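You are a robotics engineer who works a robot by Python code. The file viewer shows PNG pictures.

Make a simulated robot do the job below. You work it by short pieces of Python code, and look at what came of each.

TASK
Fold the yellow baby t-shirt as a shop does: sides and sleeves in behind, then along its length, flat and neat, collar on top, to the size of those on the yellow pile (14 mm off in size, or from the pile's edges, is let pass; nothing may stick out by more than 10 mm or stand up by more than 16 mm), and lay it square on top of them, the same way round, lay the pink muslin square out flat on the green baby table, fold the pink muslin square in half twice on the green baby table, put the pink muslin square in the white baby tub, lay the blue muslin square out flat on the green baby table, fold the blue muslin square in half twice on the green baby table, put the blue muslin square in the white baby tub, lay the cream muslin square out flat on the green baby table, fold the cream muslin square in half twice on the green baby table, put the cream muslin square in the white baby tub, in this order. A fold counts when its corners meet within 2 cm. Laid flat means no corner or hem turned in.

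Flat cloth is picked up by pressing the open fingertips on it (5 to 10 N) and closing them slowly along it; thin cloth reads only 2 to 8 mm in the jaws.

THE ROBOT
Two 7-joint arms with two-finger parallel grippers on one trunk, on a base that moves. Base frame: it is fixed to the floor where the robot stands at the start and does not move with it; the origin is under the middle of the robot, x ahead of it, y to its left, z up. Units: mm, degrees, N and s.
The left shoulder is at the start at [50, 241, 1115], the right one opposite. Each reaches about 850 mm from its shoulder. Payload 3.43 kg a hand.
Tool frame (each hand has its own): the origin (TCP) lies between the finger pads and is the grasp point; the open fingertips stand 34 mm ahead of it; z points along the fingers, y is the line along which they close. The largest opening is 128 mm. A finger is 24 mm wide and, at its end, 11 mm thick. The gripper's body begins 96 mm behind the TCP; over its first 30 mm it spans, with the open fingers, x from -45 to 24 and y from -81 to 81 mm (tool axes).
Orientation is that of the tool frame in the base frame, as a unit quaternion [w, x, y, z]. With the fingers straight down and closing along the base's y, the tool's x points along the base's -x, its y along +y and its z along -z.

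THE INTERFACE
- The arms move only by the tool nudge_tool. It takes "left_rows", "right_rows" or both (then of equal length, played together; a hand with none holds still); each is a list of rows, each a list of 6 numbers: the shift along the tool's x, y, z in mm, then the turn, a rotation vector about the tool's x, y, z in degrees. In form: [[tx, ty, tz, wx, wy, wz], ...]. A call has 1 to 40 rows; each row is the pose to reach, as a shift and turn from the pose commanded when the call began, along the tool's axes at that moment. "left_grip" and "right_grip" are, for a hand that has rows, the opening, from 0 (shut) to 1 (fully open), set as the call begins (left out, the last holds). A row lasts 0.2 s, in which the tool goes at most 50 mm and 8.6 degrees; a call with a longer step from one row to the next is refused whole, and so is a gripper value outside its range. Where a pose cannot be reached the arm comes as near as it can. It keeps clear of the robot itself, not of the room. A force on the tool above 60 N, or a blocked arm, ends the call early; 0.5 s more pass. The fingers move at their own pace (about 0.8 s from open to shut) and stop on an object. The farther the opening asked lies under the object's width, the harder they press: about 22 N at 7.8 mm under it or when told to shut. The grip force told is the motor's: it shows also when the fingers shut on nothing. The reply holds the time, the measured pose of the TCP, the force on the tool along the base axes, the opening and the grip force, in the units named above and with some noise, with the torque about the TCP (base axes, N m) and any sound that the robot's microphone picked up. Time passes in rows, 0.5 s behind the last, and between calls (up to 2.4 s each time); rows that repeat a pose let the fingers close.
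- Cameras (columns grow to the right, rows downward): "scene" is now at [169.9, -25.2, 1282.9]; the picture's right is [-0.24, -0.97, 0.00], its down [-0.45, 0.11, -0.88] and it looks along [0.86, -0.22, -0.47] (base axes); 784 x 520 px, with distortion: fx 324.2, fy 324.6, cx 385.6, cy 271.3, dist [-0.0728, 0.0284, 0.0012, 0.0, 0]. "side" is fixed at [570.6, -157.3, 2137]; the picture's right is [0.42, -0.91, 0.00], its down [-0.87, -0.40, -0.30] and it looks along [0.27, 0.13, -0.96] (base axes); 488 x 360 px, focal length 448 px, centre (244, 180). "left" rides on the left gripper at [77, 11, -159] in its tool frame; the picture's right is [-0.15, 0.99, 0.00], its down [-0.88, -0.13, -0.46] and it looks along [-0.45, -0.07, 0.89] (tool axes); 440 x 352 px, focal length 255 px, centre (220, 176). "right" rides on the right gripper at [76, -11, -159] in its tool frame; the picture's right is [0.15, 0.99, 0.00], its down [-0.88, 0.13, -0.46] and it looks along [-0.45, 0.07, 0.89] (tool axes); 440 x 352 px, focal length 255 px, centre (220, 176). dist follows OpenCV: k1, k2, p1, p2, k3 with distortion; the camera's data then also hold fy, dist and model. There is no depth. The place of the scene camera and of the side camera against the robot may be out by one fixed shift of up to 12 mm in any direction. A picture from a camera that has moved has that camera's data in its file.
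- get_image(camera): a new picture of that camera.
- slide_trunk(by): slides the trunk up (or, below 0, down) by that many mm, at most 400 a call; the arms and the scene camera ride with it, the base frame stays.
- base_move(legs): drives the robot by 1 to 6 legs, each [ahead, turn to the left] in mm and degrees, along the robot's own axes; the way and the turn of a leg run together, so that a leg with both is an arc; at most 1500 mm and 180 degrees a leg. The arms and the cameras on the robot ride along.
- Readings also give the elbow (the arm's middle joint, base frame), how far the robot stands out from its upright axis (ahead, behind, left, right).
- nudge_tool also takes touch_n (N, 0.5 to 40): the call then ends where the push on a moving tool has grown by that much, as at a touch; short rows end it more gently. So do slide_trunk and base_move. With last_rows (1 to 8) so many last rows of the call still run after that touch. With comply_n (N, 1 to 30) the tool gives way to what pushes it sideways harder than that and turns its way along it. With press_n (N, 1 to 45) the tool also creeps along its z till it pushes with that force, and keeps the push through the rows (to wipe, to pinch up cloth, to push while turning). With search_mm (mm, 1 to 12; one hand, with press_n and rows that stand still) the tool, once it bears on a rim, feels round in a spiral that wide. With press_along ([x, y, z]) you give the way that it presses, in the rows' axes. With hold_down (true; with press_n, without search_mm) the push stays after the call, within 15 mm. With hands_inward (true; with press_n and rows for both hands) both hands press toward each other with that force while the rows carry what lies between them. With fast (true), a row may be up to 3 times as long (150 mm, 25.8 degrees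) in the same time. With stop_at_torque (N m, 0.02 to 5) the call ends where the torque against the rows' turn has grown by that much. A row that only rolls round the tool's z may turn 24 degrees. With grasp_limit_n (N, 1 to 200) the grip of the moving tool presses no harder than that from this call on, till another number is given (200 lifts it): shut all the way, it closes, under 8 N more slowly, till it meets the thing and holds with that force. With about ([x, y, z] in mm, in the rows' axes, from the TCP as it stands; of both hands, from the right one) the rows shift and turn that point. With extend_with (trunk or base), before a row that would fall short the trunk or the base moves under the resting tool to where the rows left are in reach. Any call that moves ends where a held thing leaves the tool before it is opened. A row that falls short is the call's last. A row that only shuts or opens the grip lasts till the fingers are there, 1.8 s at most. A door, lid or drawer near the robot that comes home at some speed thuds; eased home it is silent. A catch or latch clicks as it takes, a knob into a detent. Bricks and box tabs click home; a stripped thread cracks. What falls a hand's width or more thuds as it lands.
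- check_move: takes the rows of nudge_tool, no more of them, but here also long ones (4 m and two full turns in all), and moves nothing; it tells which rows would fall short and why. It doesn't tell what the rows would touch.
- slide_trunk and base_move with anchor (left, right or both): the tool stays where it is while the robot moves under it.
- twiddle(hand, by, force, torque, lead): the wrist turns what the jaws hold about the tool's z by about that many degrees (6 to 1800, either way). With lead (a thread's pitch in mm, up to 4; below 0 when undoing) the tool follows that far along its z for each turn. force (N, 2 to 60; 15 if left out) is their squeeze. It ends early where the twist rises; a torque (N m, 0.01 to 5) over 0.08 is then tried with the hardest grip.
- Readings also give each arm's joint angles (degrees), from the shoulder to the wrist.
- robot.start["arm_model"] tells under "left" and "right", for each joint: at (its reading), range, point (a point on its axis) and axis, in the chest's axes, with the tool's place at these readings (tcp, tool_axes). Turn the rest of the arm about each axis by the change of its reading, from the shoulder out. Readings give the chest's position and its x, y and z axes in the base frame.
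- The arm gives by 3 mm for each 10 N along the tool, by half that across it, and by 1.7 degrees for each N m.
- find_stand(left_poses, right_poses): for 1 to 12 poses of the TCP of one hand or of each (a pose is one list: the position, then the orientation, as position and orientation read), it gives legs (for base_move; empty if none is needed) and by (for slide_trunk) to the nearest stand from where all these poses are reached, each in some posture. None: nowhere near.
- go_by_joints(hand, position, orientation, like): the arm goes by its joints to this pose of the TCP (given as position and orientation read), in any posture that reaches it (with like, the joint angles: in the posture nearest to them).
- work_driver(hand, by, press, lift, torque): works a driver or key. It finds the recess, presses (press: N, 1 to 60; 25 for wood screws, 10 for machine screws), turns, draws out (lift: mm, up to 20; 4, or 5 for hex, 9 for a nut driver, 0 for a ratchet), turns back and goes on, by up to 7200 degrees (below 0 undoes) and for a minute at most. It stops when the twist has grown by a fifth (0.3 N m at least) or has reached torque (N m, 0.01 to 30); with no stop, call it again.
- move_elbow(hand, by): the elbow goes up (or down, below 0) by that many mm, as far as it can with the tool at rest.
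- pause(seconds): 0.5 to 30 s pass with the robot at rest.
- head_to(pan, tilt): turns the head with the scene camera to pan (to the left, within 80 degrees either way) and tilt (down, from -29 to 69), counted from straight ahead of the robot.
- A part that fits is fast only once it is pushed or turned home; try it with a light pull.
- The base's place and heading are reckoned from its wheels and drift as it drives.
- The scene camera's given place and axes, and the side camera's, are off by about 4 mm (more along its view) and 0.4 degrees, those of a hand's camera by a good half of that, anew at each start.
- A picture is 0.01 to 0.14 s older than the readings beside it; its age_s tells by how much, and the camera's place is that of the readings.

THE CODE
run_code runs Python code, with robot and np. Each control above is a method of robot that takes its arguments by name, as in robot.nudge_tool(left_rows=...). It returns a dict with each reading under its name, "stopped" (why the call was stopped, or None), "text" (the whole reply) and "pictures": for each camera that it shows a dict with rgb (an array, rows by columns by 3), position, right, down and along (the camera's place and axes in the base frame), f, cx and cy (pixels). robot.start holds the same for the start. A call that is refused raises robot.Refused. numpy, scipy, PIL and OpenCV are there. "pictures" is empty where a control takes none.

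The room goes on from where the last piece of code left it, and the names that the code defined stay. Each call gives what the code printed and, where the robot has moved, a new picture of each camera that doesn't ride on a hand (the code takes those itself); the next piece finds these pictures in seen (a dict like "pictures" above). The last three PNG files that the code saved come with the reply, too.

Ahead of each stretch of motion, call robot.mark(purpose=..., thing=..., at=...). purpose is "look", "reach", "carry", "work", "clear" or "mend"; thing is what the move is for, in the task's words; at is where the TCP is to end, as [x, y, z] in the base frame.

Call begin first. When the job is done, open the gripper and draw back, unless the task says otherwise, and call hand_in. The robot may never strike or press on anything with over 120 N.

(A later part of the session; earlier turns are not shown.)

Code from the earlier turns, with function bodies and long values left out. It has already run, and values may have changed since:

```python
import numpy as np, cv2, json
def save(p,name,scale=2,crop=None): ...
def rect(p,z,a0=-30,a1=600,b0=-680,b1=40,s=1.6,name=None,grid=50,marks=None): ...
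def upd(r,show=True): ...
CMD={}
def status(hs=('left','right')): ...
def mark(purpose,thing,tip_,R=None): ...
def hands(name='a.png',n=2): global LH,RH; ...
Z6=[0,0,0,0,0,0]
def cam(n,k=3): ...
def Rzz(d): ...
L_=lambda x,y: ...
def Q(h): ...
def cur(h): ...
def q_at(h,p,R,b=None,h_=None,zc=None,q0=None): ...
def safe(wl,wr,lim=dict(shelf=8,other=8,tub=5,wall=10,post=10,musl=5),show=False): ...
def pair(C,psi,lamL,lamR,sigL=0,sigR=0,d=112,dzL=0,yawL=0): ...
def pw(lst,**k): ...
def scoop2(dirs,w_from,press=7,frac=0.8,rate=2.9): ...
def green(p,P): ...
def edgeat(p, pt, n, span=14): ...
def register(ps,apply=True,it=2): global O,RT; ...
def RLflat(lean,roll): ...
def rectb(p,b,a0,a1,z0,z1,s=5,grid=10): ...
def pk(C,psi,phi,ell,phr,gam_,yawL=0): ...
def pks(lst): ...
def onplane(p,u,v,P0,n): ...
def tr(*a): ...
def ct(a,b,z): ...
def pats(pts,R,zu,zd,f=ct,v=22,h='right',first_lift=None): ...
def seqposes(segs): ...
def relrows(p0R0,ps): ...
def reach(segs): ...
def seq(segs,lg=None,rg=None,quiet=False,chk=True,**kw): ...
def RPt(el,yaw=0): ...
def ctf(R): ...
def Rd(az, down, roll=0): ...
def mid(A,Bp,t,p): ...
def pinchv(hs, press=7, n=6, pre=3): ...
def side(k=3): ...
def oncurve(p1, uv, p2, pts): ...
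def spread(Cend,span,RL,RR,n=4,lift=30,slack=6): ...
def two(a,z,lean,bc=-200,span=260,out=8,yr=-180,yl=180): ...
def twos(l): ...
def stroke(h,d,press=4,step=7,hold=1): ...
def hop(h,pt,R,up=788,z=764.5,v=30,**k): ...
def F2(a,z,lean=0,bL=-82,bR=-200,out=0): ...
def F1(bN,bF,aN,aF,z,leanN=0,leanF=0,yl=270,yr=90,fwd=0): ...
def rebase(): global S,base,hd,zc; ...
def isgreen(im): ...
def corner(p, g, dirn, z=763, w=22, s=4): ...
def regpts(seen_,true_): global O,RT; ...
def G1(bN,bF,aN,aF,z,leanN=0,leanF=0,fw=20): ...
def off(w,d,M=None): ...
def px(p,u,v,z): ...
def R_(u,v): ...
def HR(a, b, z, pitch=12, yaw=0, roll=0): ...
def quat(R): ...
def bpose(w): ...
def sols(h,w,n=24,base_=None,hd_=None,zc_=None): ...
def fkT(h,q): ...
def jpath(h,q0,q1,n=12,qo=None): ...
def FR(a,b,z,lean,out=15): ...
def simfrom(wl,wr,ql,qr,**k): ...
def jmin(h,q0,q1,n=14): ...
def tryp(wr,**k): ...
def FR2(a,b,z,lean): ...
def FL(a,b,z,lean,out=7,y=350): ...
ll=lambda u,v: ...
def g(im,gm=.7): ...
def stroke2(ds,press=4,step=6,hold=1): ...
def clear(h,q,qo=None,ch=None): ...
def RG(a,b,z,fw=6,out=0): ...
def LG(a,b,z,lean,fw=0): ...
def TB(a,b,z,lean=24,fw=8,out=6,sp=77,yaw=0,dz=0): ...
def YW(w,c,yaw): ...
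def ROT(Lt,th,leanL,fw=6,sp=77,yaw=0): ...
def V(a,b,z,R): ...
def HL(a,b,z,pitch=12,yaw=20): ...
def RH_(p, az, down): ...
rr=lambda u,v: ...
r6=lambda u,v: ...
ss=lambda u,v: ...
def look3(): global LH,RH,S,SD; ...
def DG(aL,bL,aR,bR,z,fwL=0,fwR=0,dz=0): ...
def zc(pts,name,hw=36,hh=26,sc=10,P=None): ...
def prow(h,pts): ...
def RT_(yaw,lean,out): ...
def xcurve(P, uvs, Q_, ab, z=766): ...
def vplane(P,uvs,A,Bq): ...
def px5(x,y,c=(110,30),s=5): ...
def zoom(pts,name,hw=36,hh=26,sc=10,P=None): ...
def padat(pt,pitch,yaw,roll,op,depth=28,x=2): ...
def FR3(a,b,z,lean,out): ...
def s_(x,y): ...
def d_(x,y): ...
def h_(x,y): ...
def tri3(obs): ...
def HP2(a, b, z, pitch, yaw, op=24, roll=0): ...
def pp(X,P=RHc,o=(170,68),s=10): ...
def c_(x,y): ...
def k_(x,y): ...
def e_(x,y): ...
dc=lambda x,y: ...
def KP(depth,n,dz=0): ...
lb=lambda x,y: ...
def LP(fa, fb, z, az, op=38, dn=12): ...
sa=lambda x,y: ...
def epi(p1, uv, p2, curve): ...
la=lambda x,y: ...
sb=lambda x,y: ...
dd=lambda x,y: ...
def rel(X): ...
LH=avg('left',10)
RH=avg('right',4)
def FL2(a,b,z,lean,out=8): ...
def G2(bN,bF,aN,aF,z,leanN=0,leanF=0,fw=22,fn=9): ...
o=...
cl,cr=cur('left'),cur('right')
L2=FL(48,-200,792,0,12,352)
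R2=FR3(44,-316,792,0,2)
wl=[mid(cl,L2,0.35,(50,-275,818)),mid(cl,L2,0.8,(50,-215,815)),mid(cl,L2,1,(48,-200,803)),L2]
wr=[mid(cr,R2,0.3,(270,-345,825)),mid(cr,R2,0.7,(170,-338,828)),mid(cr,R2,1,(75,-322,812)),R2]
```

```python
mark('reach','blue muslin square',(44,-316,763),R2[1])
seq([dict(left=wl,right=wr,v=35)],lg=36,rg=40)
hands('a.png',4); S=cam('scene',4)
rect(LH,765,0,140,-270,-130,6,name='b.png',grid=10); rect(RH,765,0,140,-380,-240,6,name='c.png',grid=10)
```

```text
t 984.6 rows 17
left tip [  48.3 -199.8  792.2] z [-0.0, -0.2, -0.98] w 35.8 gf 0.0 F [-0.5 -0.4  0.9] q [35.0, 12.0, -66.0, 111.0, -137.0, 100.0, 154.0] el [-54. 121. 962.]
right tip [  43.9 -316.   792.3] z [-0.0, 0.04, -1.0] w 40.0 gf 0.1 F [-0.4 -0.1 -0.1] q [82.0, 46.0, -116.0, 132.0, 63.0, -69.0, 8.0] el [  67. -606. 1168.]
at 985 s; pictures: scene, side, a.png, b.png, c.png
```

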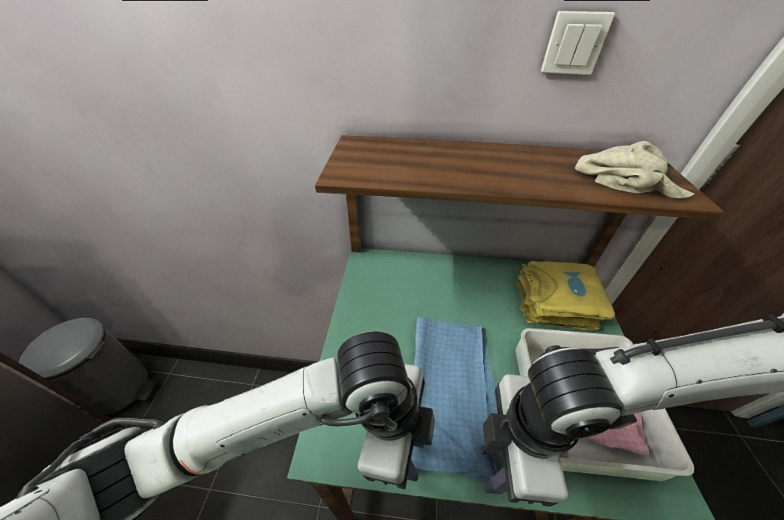

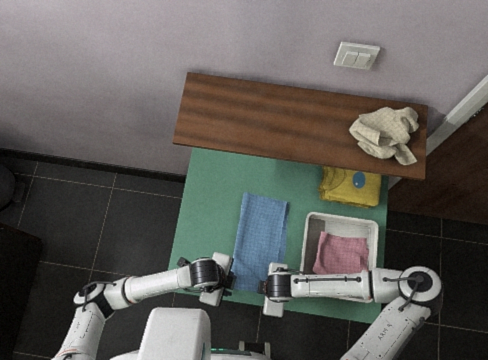

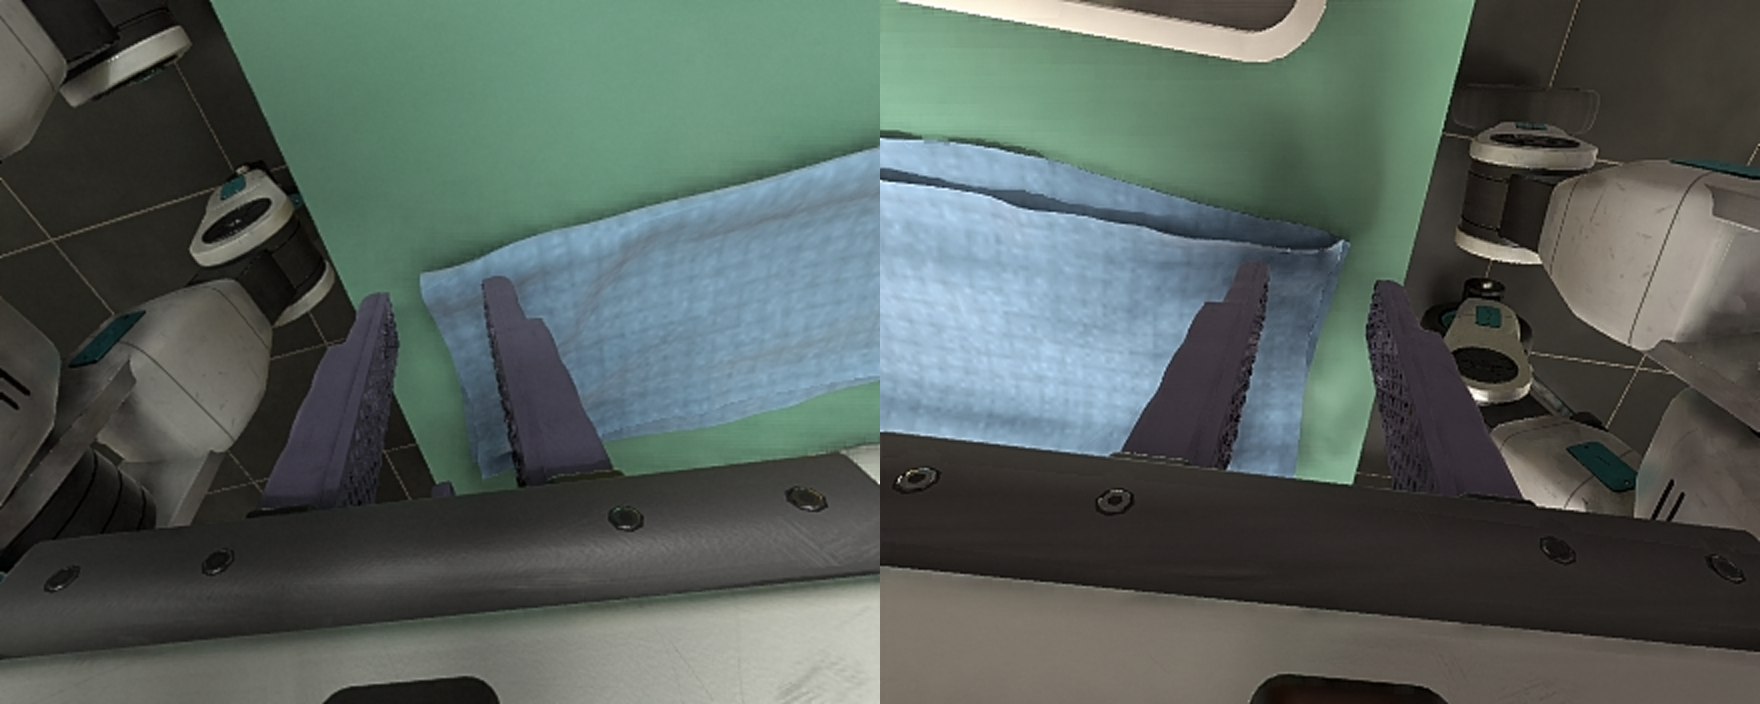

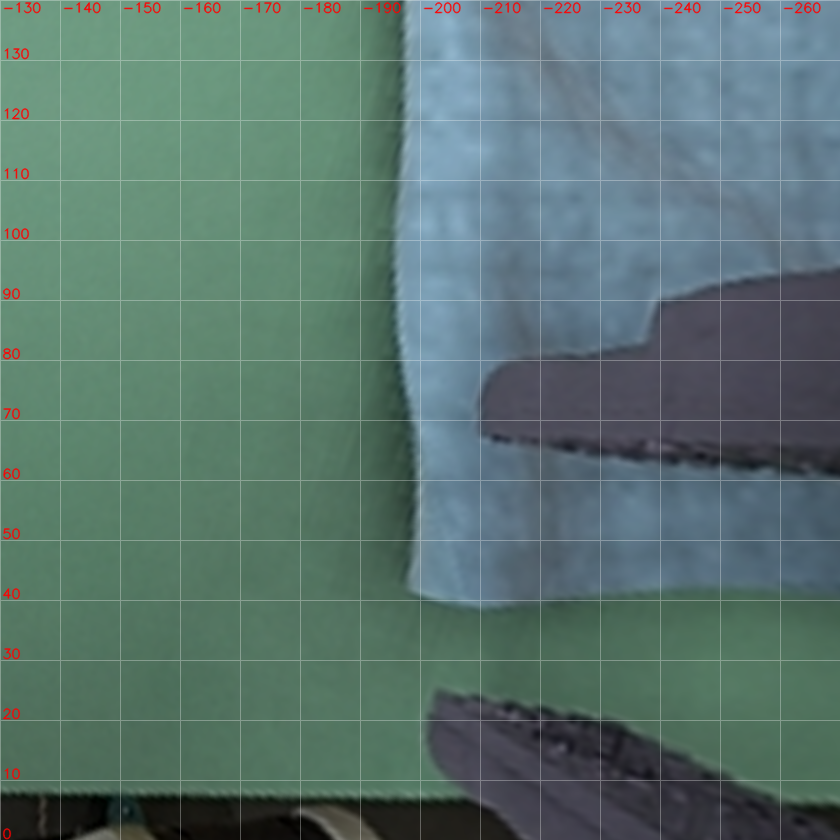

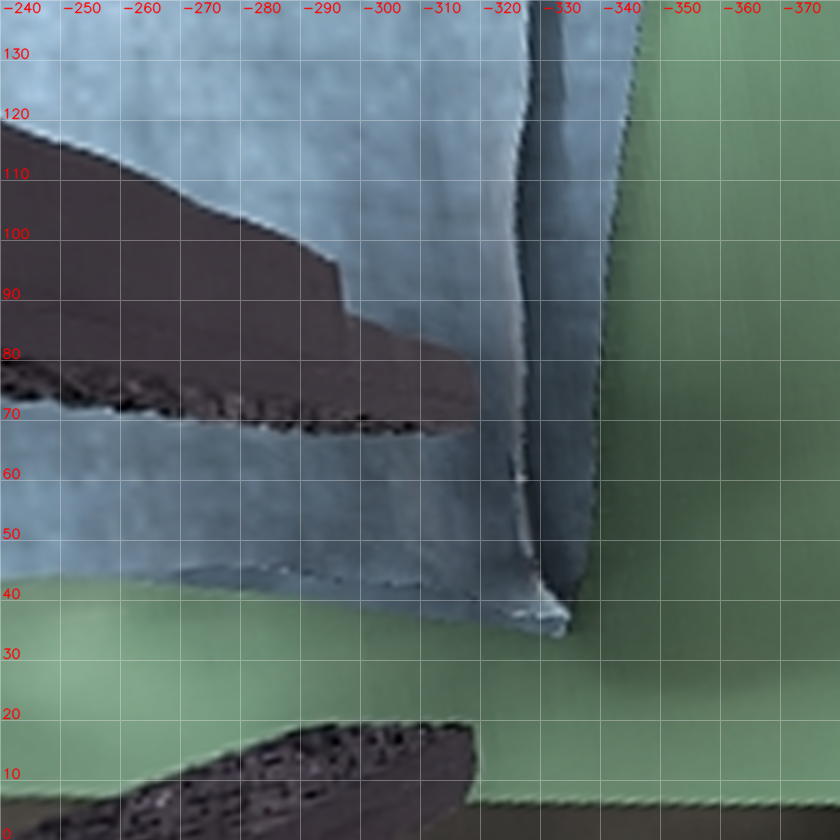

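```python
L3=FL(53.5,-211,765,2,8,354); R3=FR3(50,-320,764.5,2,1)
safe([L3],[R3],lim=dict(other=10,tub=5))
mark('reach','blue muslin square',R3[0],R3[1])
seq([dict(left=[mid(cur('left'),L3,0.8,L3[0]+np.array([0,0,12])),L3],right=[mid(cur('right'),R3,0.8,R3[0]+np.array([0,0,12])),R3],v=11)],lg=40,quiet=True)
r=upd(robot.nudge_tool(left_rows=[Z6]*4,right_rows=[Z6]*4,press_n=7)); CMD['left']=CMD['right']=None; status()
hands('a.png',2)
scoop2({'left':(0.995,-0.1,0),'right':(1,0,0)},40)
hands('b.png',2)
```

```text
{'shelf': 245.0, 'musl': 289.0, 'tub': 60.0, 'table': 0.0, 'wall': 437.0, 'post': 424.0, 'pile': 248.0, 'other': 34.0}
left tip [  54.  -210.9  762.8] z [0.03, -0.14, -0.99] w 39.8 gf 0.0 F [-0.4  0.4  9.3] q [35.0, 8.0, -70.0, 105.0, -142.0, 99.0, 156.0] el [-54. 101. 958.]
right tip [  49.6 -319.9  761.1] z [0.03, 0.02, -1.0] w 39.8 gf 0.1 F [-0.8 -1.9  8.4] q [78.0, 44.0, -118.0, 129.0, 56.0, -68.0, 10.0] el [  68. -599. 1150.]
took 3.5
left tip [  67.3 -213.7  763.2] z [0.02, -0.14, -0.99] w 1.8 gf 21.6 F [-5.3 -0.3  7. ] q [36.0, 7.0, -70.0, 102.0, -141.0, 98.0, 154.0] el [-47.  96. 962.]
right tip [  63.5 -319.2  761.8] z [0.03, 0.02, -1.0] w 1.8 gf 21.5 F [-4.1  0.7  5.7] q [78.0, 44.0, -117.0, 126.0, 59.0, -67.0, 7.0] el [  69. -598. 1153.]
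at 991 s; pictures: scene, side, a.png, b.png
```

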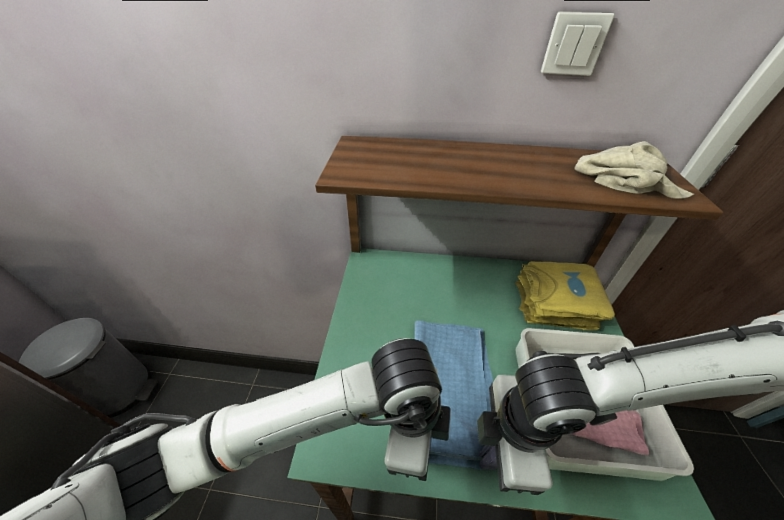

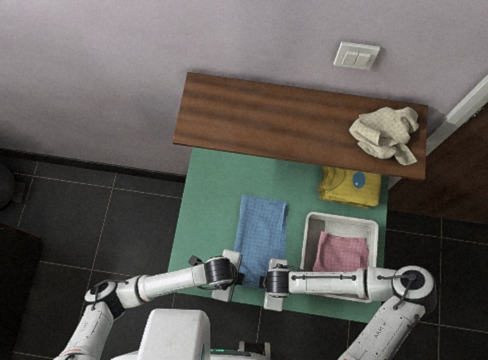

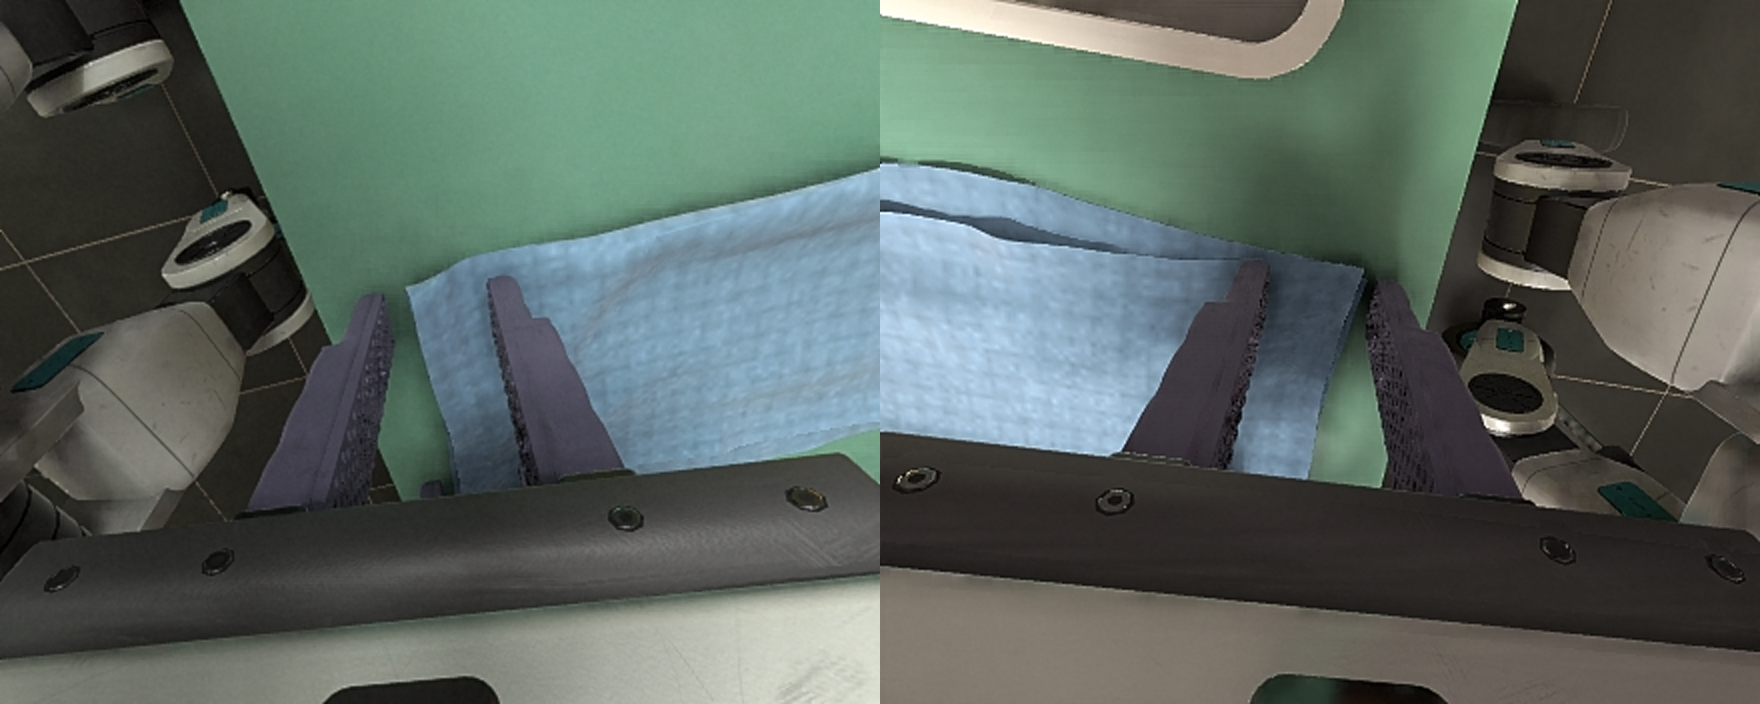

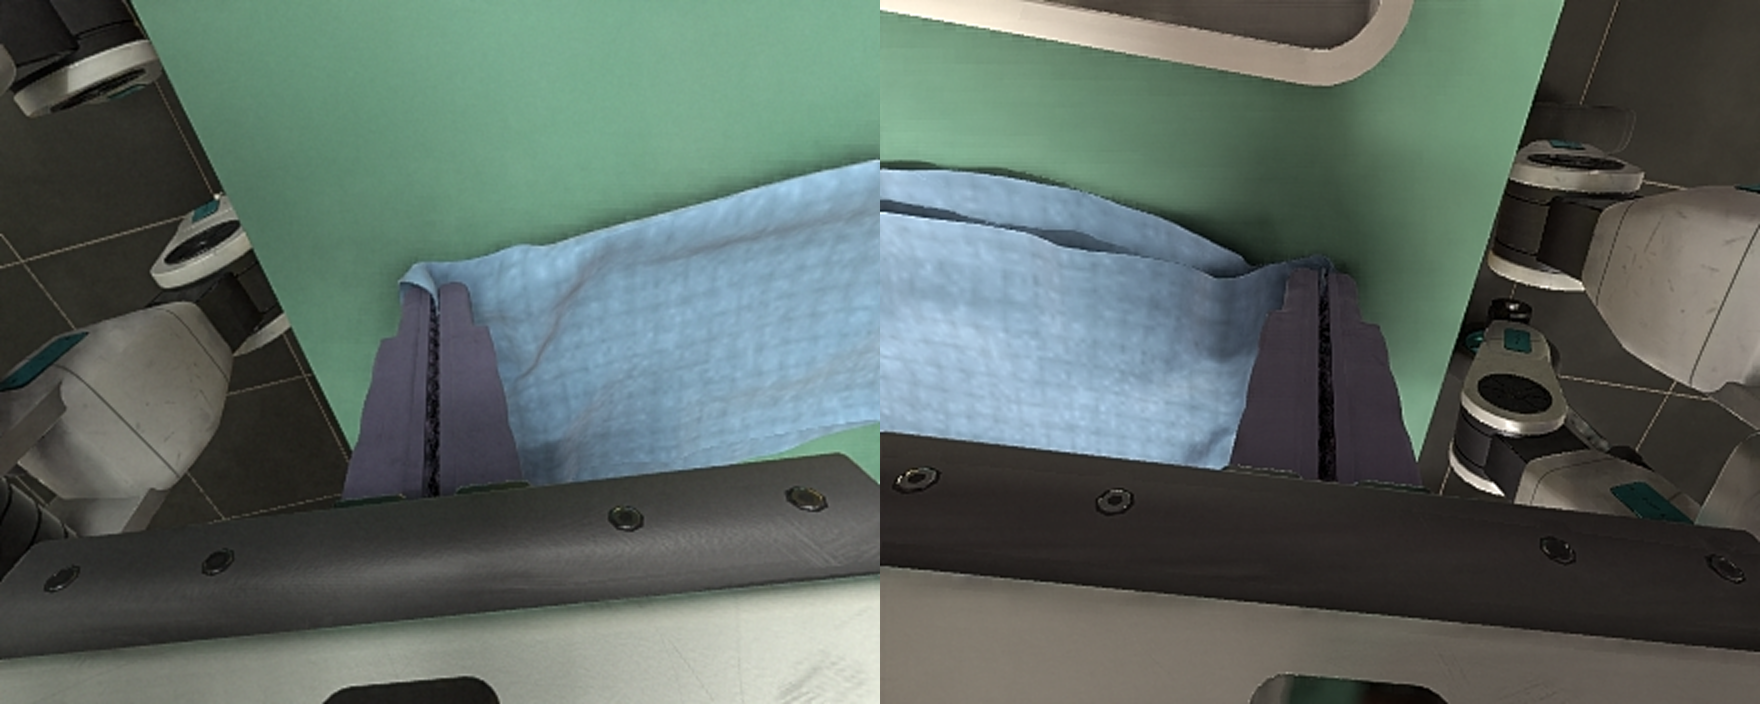

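```python
wl=[FL(69,-213.7,775,2,8,354),FL(82,-213.5,803,4,8,354)]; wr=[FR3(66,-319.2,774,2,1),FR3(79,-319.5,803,4,3)]
safe(wl,wr,lim=dict(other=10,tub=5))
mark('work','blue muslin square',(290,-328,775),wr[-1][1])
seq([dict(left=wl,right=wr,v=14)])
hands('a.png',3); S=cam('scene',4); save(g(S['rgb'][400:500,400:540],0.7),'b.png',8)
```

```text
{'shelf': 220.0, 'musl': 264.0, 'tub': 61.0, 'table': 0.0, 'wall': 413.0, 'post': 410.0, 'pile': 235.0, 'other': 30.0}
t 992.4 rows 6
left tip [  84.  -213.5  802.7] z [0.08, -0.14, -0.99] w 1.8 gf 22.0 F [-1.5 -3.3  0.8] q [39.0, 6.0, -68.0, 106.0, -141.0, 102.0, 156.0] el [-33.  93. 973.]
right tip [  81.4 -320.1  802.5] z [0.08, 0.05, -1.0] w 1.8 gf 21.8 F [ 0.3  2.3 -0.4] q [83.0, 48.0, -114.0, 131.0, 61.0, -69.0, 5.0] el [  58. -617. 1175.]
at 992 s; pictures: scene, side, a.png, b.png
```

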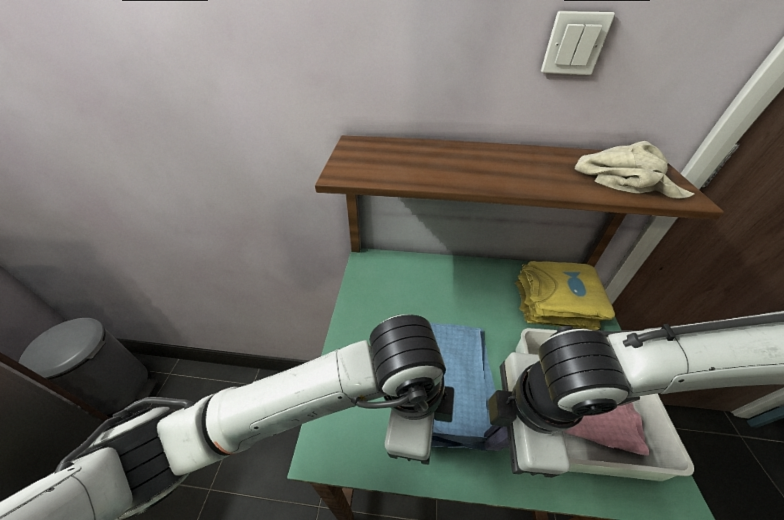

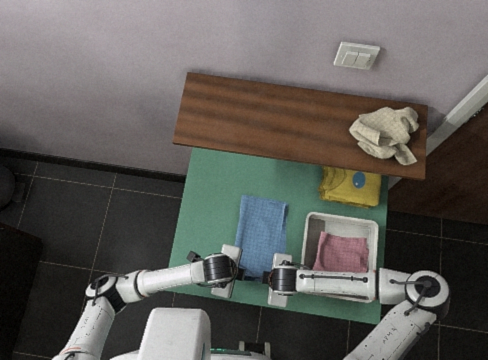

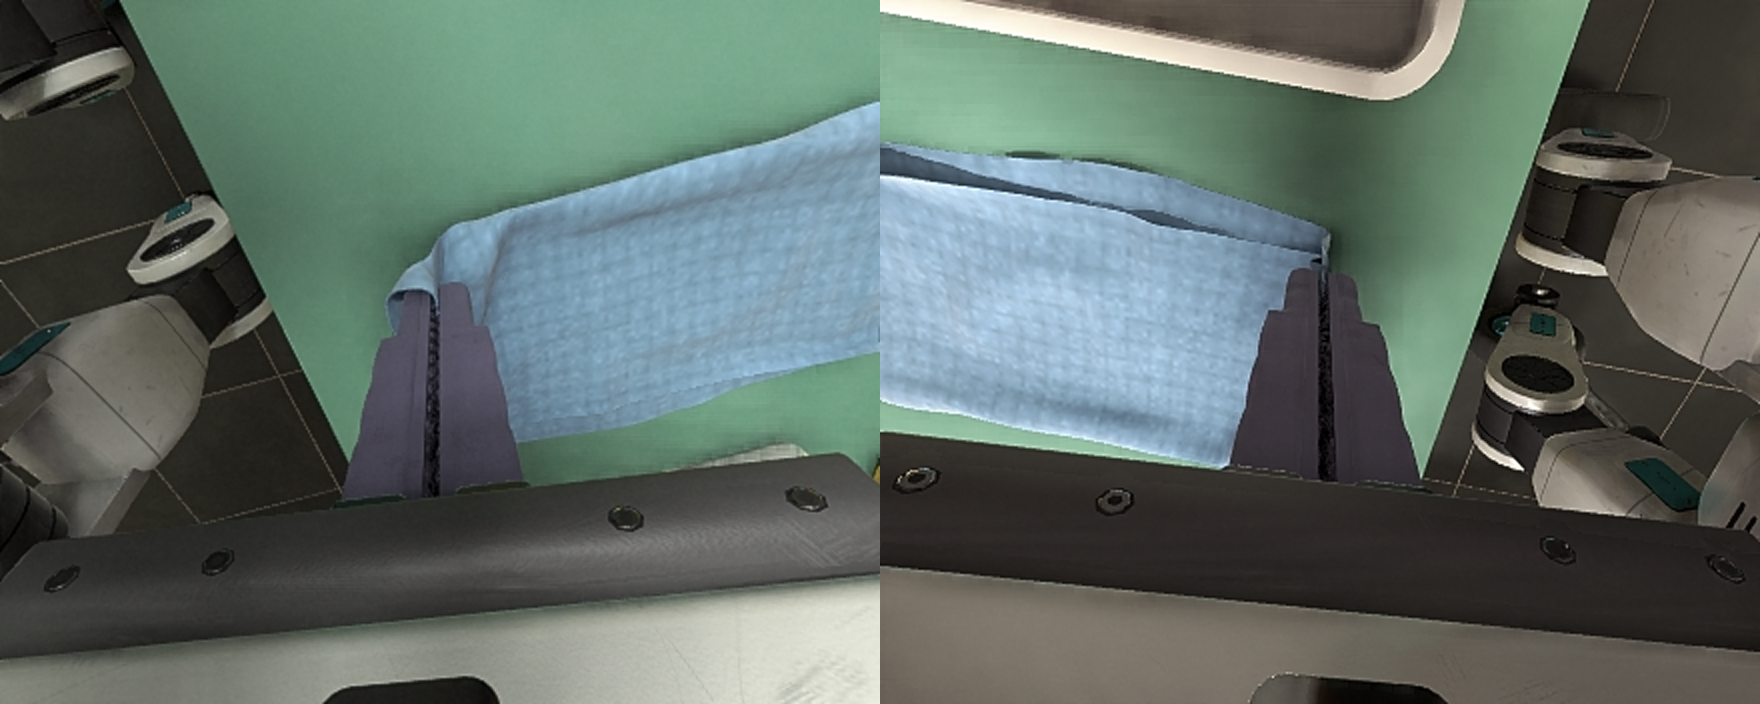

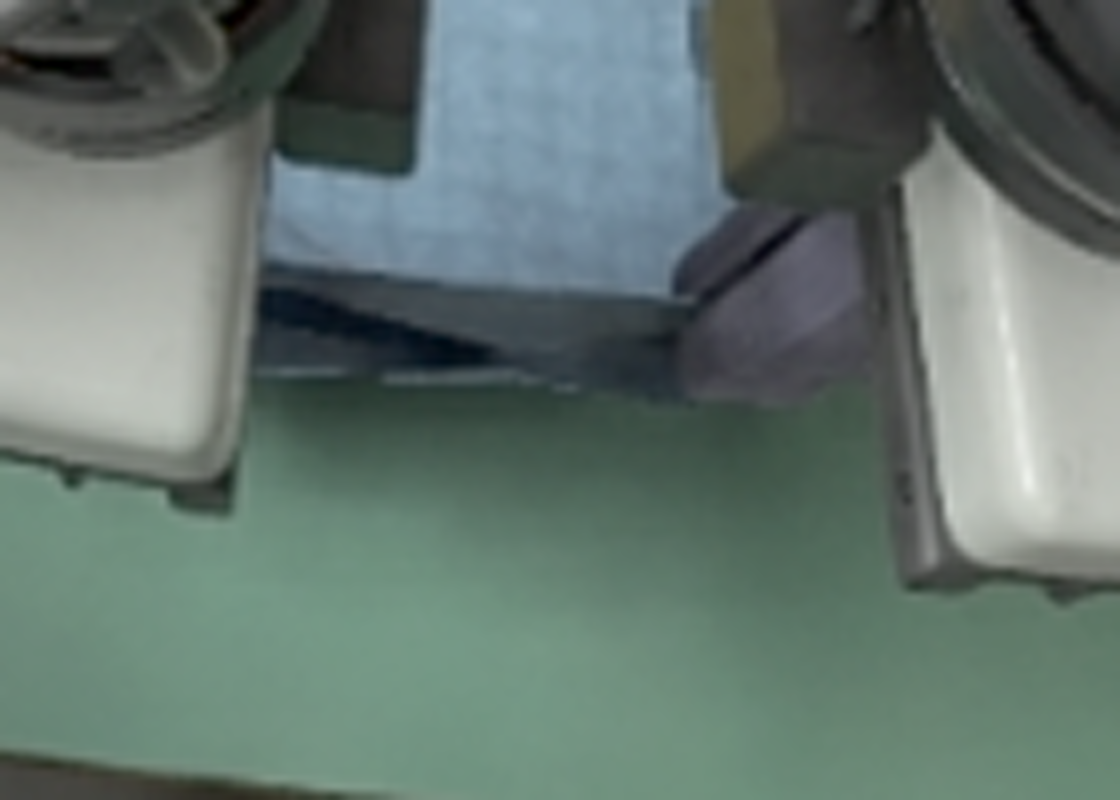

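```python
hands('x.png',10)
save(g(RH['rgb'][100:175,185:260],0.5),'a.png',13); save(g(LH['rgb'][100:185,180:265],0.6),'b.png',12)
rect(S,764,150,360,-380,-160,4,name='c.png',grid=20)
```

```text
at 992 s; pictures: a.png, b.png, c.png
```

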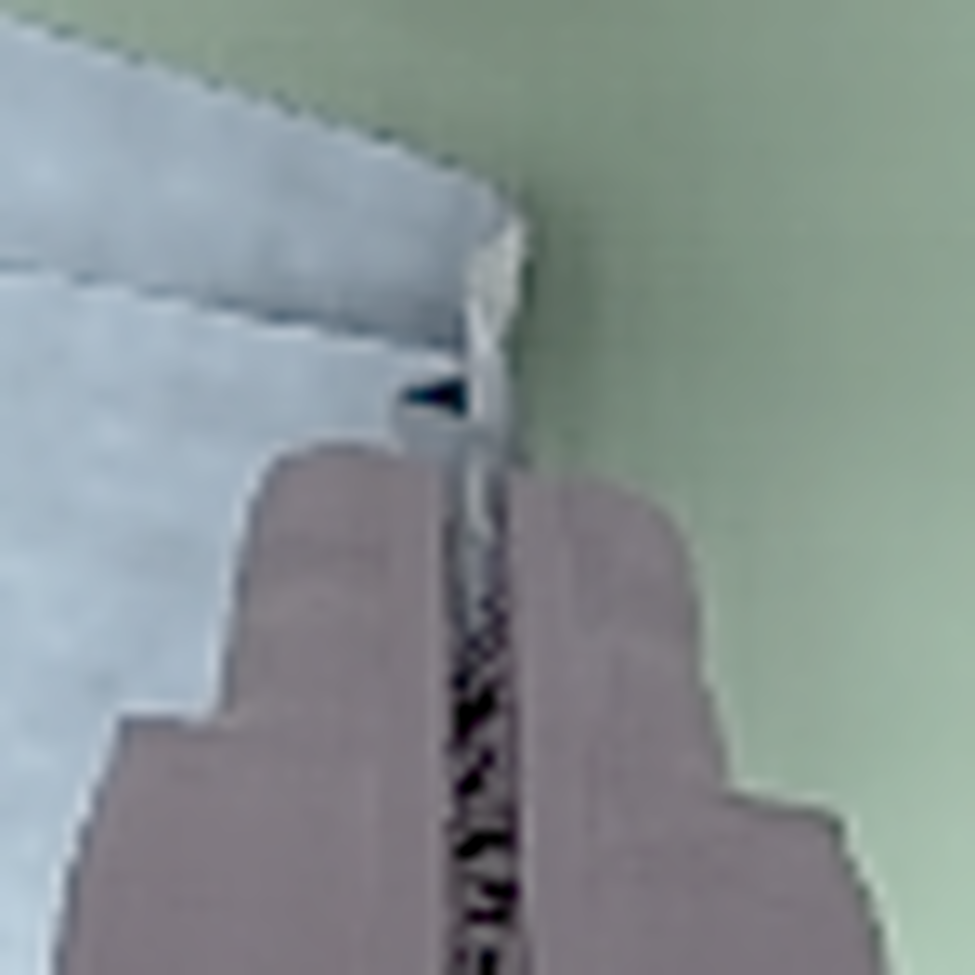

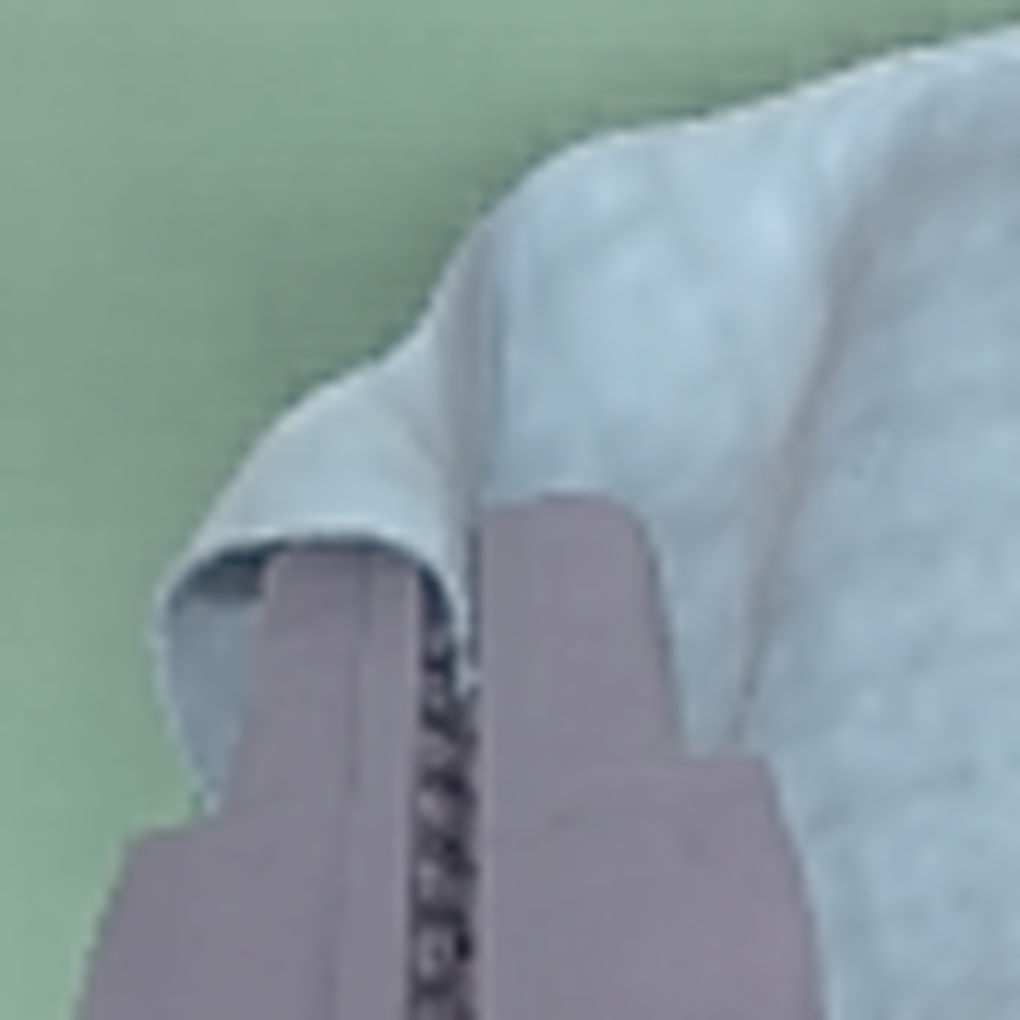

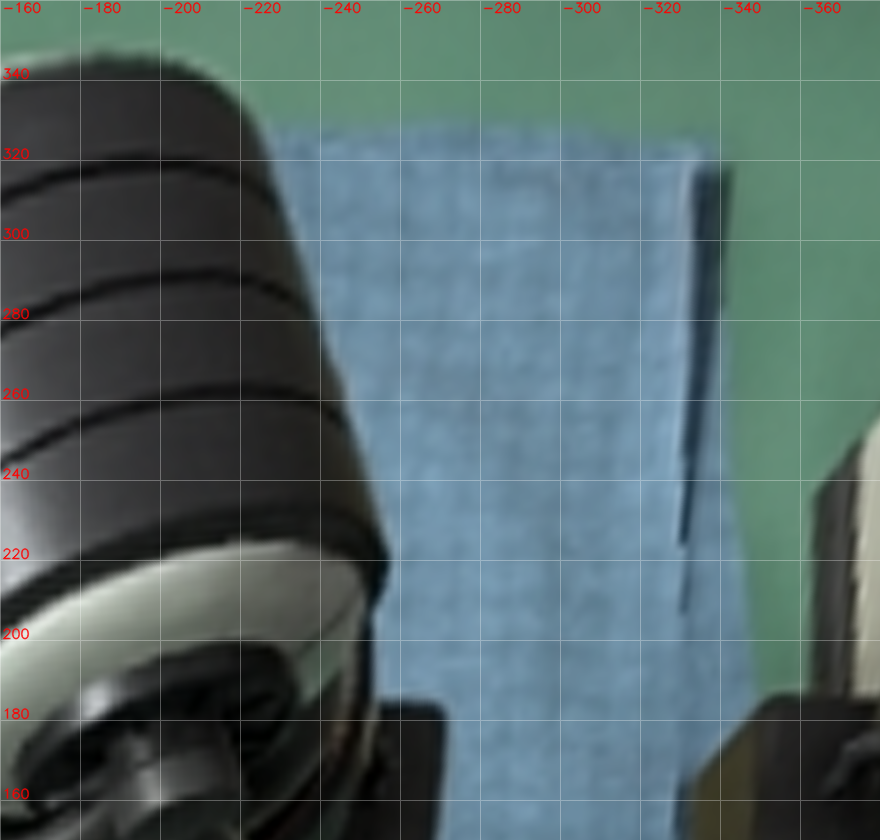

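```python
status()
r=look3()
```

```text
left tip [  84.  -213.5  802.7] z [0.08, -0.14, -0.99] w 1.8 gf 22.0 F [-1.5 -3.3  0.8] q [39.0, 6.0, -68.0, 106.0, -141.0, 102.0, 156.0] el [-33.  93. 973.]
right tip [  81.4 -320.1  802.5] z [0.08, 0.05, -1.0] w 1.8 gf 21.8 F [ 0.3  2.3 -0.4] q [83.0, 48.0, -114.0, 131.0, 61.0, -69.0, 5.0] el [  58. -617. 1175.]
at 992 s; pictures: none, as the robot has not moved
```

```python
hands('a.png'); S=cam('scene',3); SD=side(3)
save(S,'b.png',1.6)
rect(SD,764,0,560,-660,20,1.5,'c.png')
```

```text
at 992 s; pictures: a.png, b.png, c.png
```

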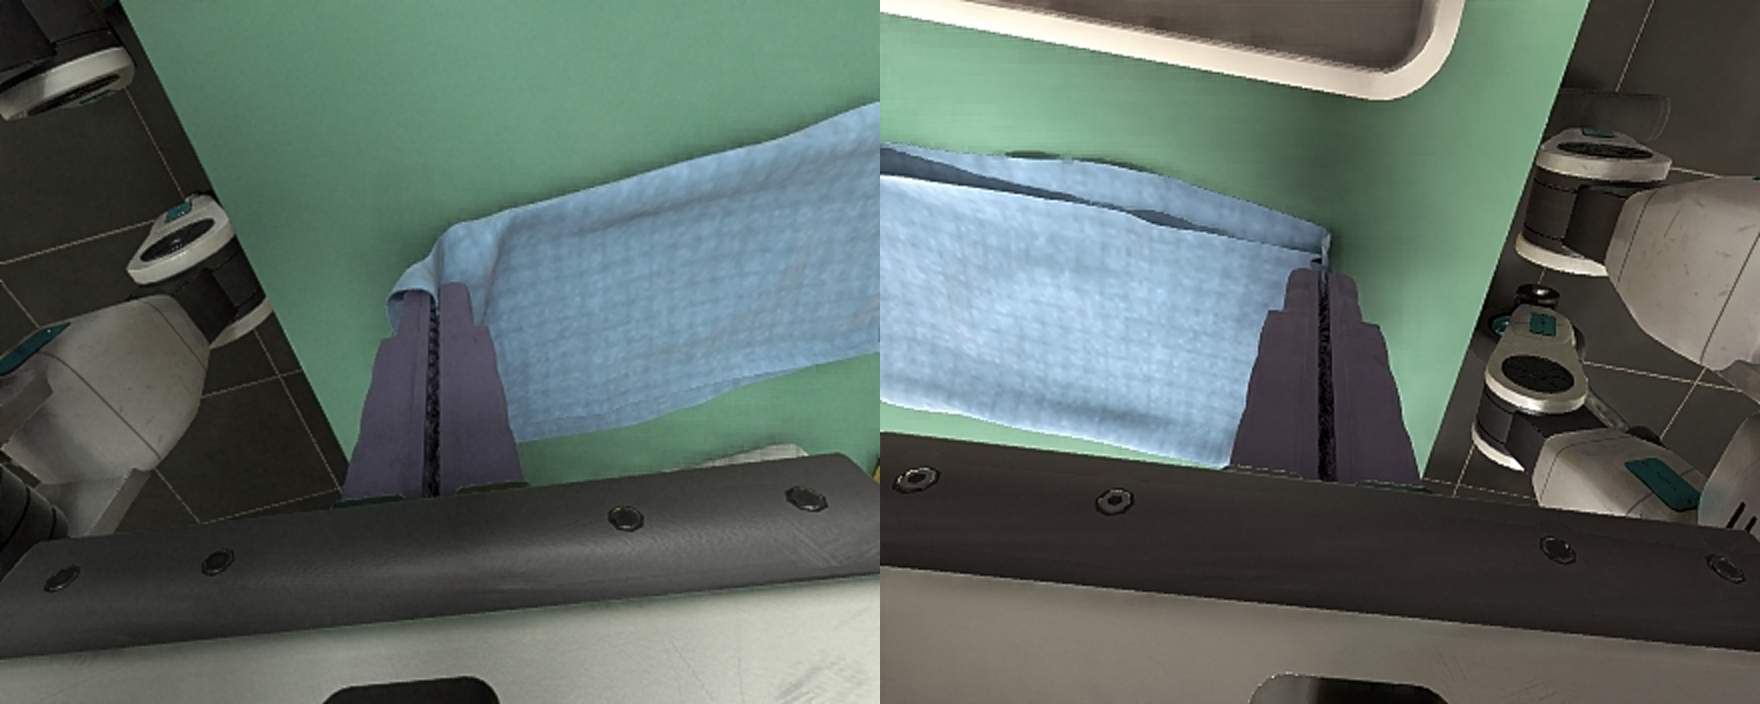

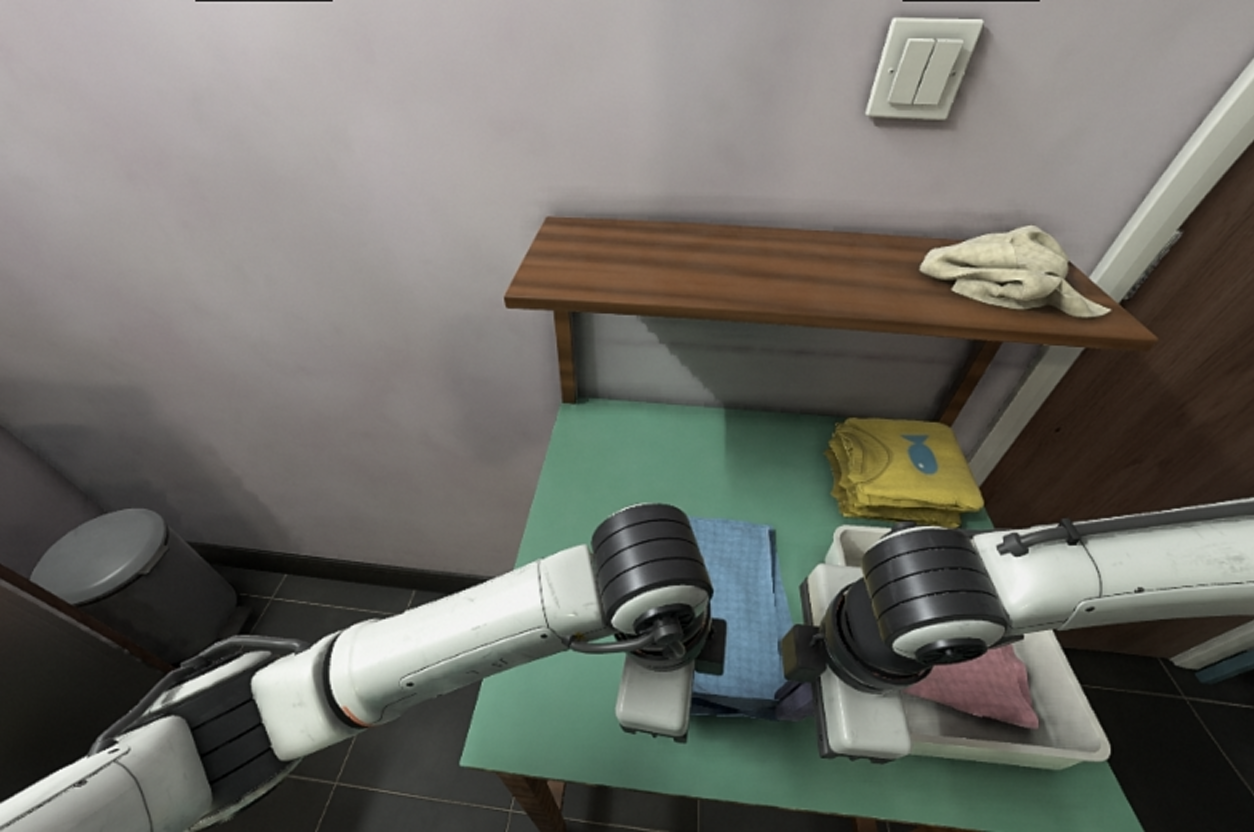

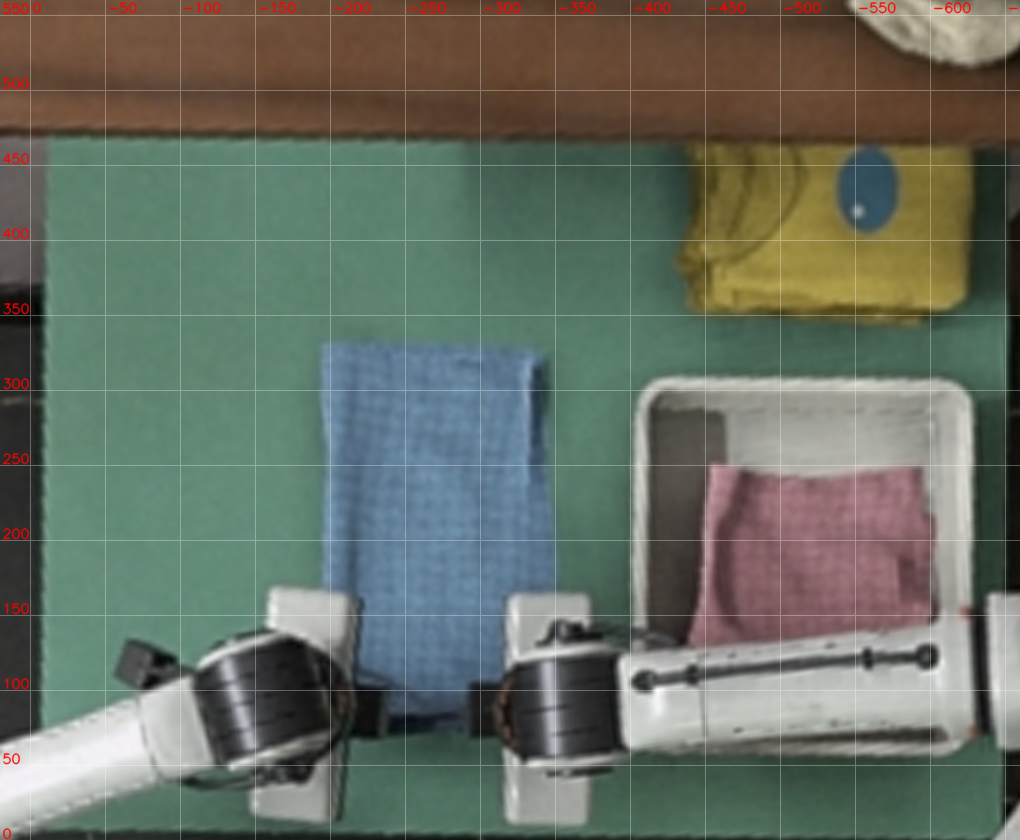

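```python
pts=[(130,-213,-321,835,4),(185,-212.5,-323,845,4),(245,-212,-325,821,5),(278,-212,-326,793,6)]
wl=[FL(a+2,bl,z,l,8,354) for a,bl,br,z,l in pts]; wr=[FR3(a,br,z,l,3) for a,bl,br,z,l in pts]
safe(wl,wr,show=True)
print(reach([dict(left=wl,right=wr,v=110)]))
```

```text
0 0.0 e 0.0 0.0 [  53   10  -81  106 -128   92  167] [ 66  51 -96 131  58 -78  -1] [220, 263, 60, 37, 412, 409, 238, 37]
0 1.0 e 0.0 0.0 [  69    9  -87   98 -114   84  166] [ 74  51 -93 124  69 -79  -9] [164, 206, 59, 70, 363, 363, 211, 37]
1 1.0 e 0.0 0.0 [  77    7  -92   86 -105   77  158] [ 77  48 -92 113  74 -78 -17] [108, 150, 59, 80, 308, 312, 163, 40]
2 1.0 e 0.0 0.0 [  76    2  -92   69 -103   73  146] [ 73  43 -89  99  73 -76 -27] [65, 107, 55, 55, 250, 261, 117, 42]
3 1.0 e 0.0 0.0 [  73   -3  -92   56 -104   70  138] [ 69  39 -86  89  70 -74 -32] [48, 85, 54, 27, 219, 233, 99, 43]
{'shelf': 48.0, 'musl': 85.0, 'tub': 54.0, 'table': 27.0, 'wall': 219.0, 'post': 233.0, 'pile': 99.0, 'other': 37.0}
(5, 'every row is in reach')
at 992 s; pictures: scene, side
```

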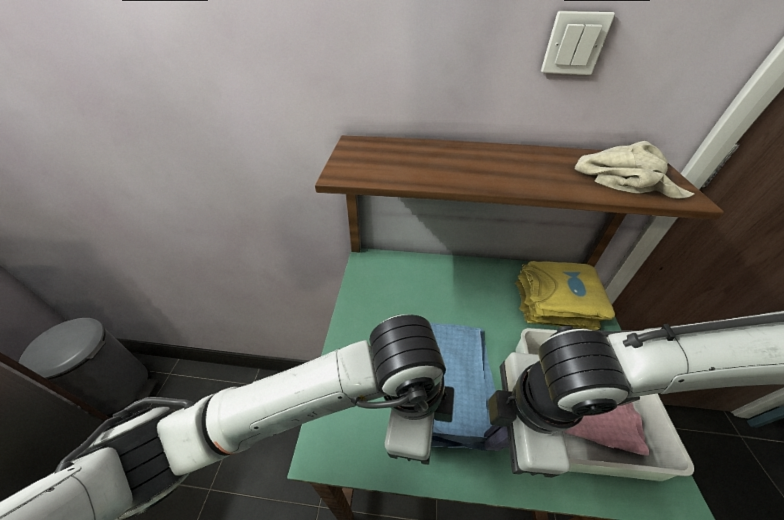

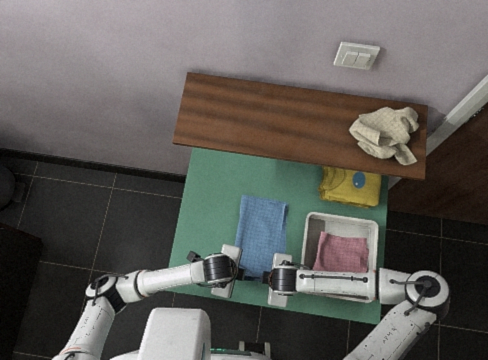

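```python
pts=[(130,-214,-321,835,4),(185,-214,-322,845,4),(245,-214,-323,821,5),(278,-214,-324,793,6)]
wl=[FL(a+2,bl,z,l,8,354) for a,bl,br,z,l in pts]; wr=[FR3(a,br,z,l,3) for a,bl,br,z,l in pts]
mark('work','blue muslin square',wr[-1][0],wr[-1][1])
seq([dict(left=wl,right=wr,v=100)])
hands('a.png'); S=cam('scene',3); SD=side(3)
rect(SD,764,100,420,-420,-100,3,'c.png')
save(S,'b.png',4,(380,270,580,450))
```

```text
Traceback (most recent call last):
  File "code458", line 4, in <module>
    seq([dict(left=wl,right=wr,v=100)])
    ~~~^^^^^^^^^^^^^^^^^^^^^^^^^^^^^^^^
  File "code170", line 36, in seq
    r=upd(robot.nudge_tool(**a,**kw)); i+=40
          ~~~~~~~~~~~~~~~~^^^^^^^^^^
Refused: row 2 steps farther than a row can; nothing moved
at 992 s; pictures: scene, side
```

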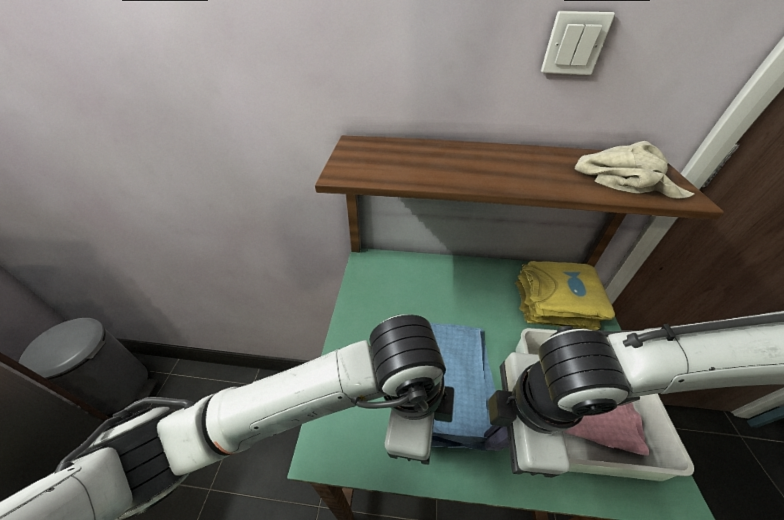

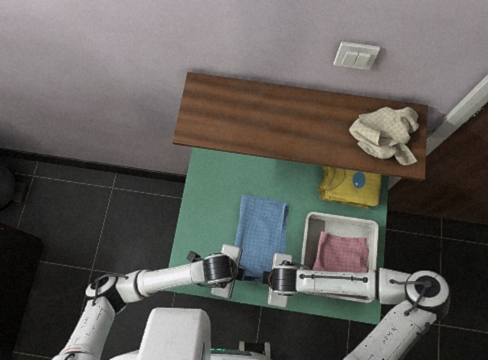

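```python
mark('work','blue muslin square',wr[-1][0],wr[-1][1])
seq([dict(left=wl,right=wr,v=22)])
hands('a.png'); S=cam('scene',3); SD=side(3)
rect(SD,764,100,420,-420,-100,3,'c.png')
save(S,'b.png',4,(380,270,580,450))
```

```text
t 995.4 rows 13
left tip [ 279.9 -214.9  794.1] z [0.1, -0.14, -0.98] w 1.8 gf 21.3 F [ 0.3 -3.5  1.4] q [57.0, -7.0, -60.0, 56.0, -134.0, 85.0, 129.0] el [  35.   29. 1048.]
right tip [ 277.7 -322.1  793.5] z [0.1, 0.05, -0.99] w 1.8 gf 22.0 F [-1.5  3.9 -0.1] q [85.0, 37.0, -109.0, 89.0, 82.0, -62.0, -29.0] el [  93. -566. 1177.]
at 995 s; pictures: scene, side, a.png, c.png, b.png
```

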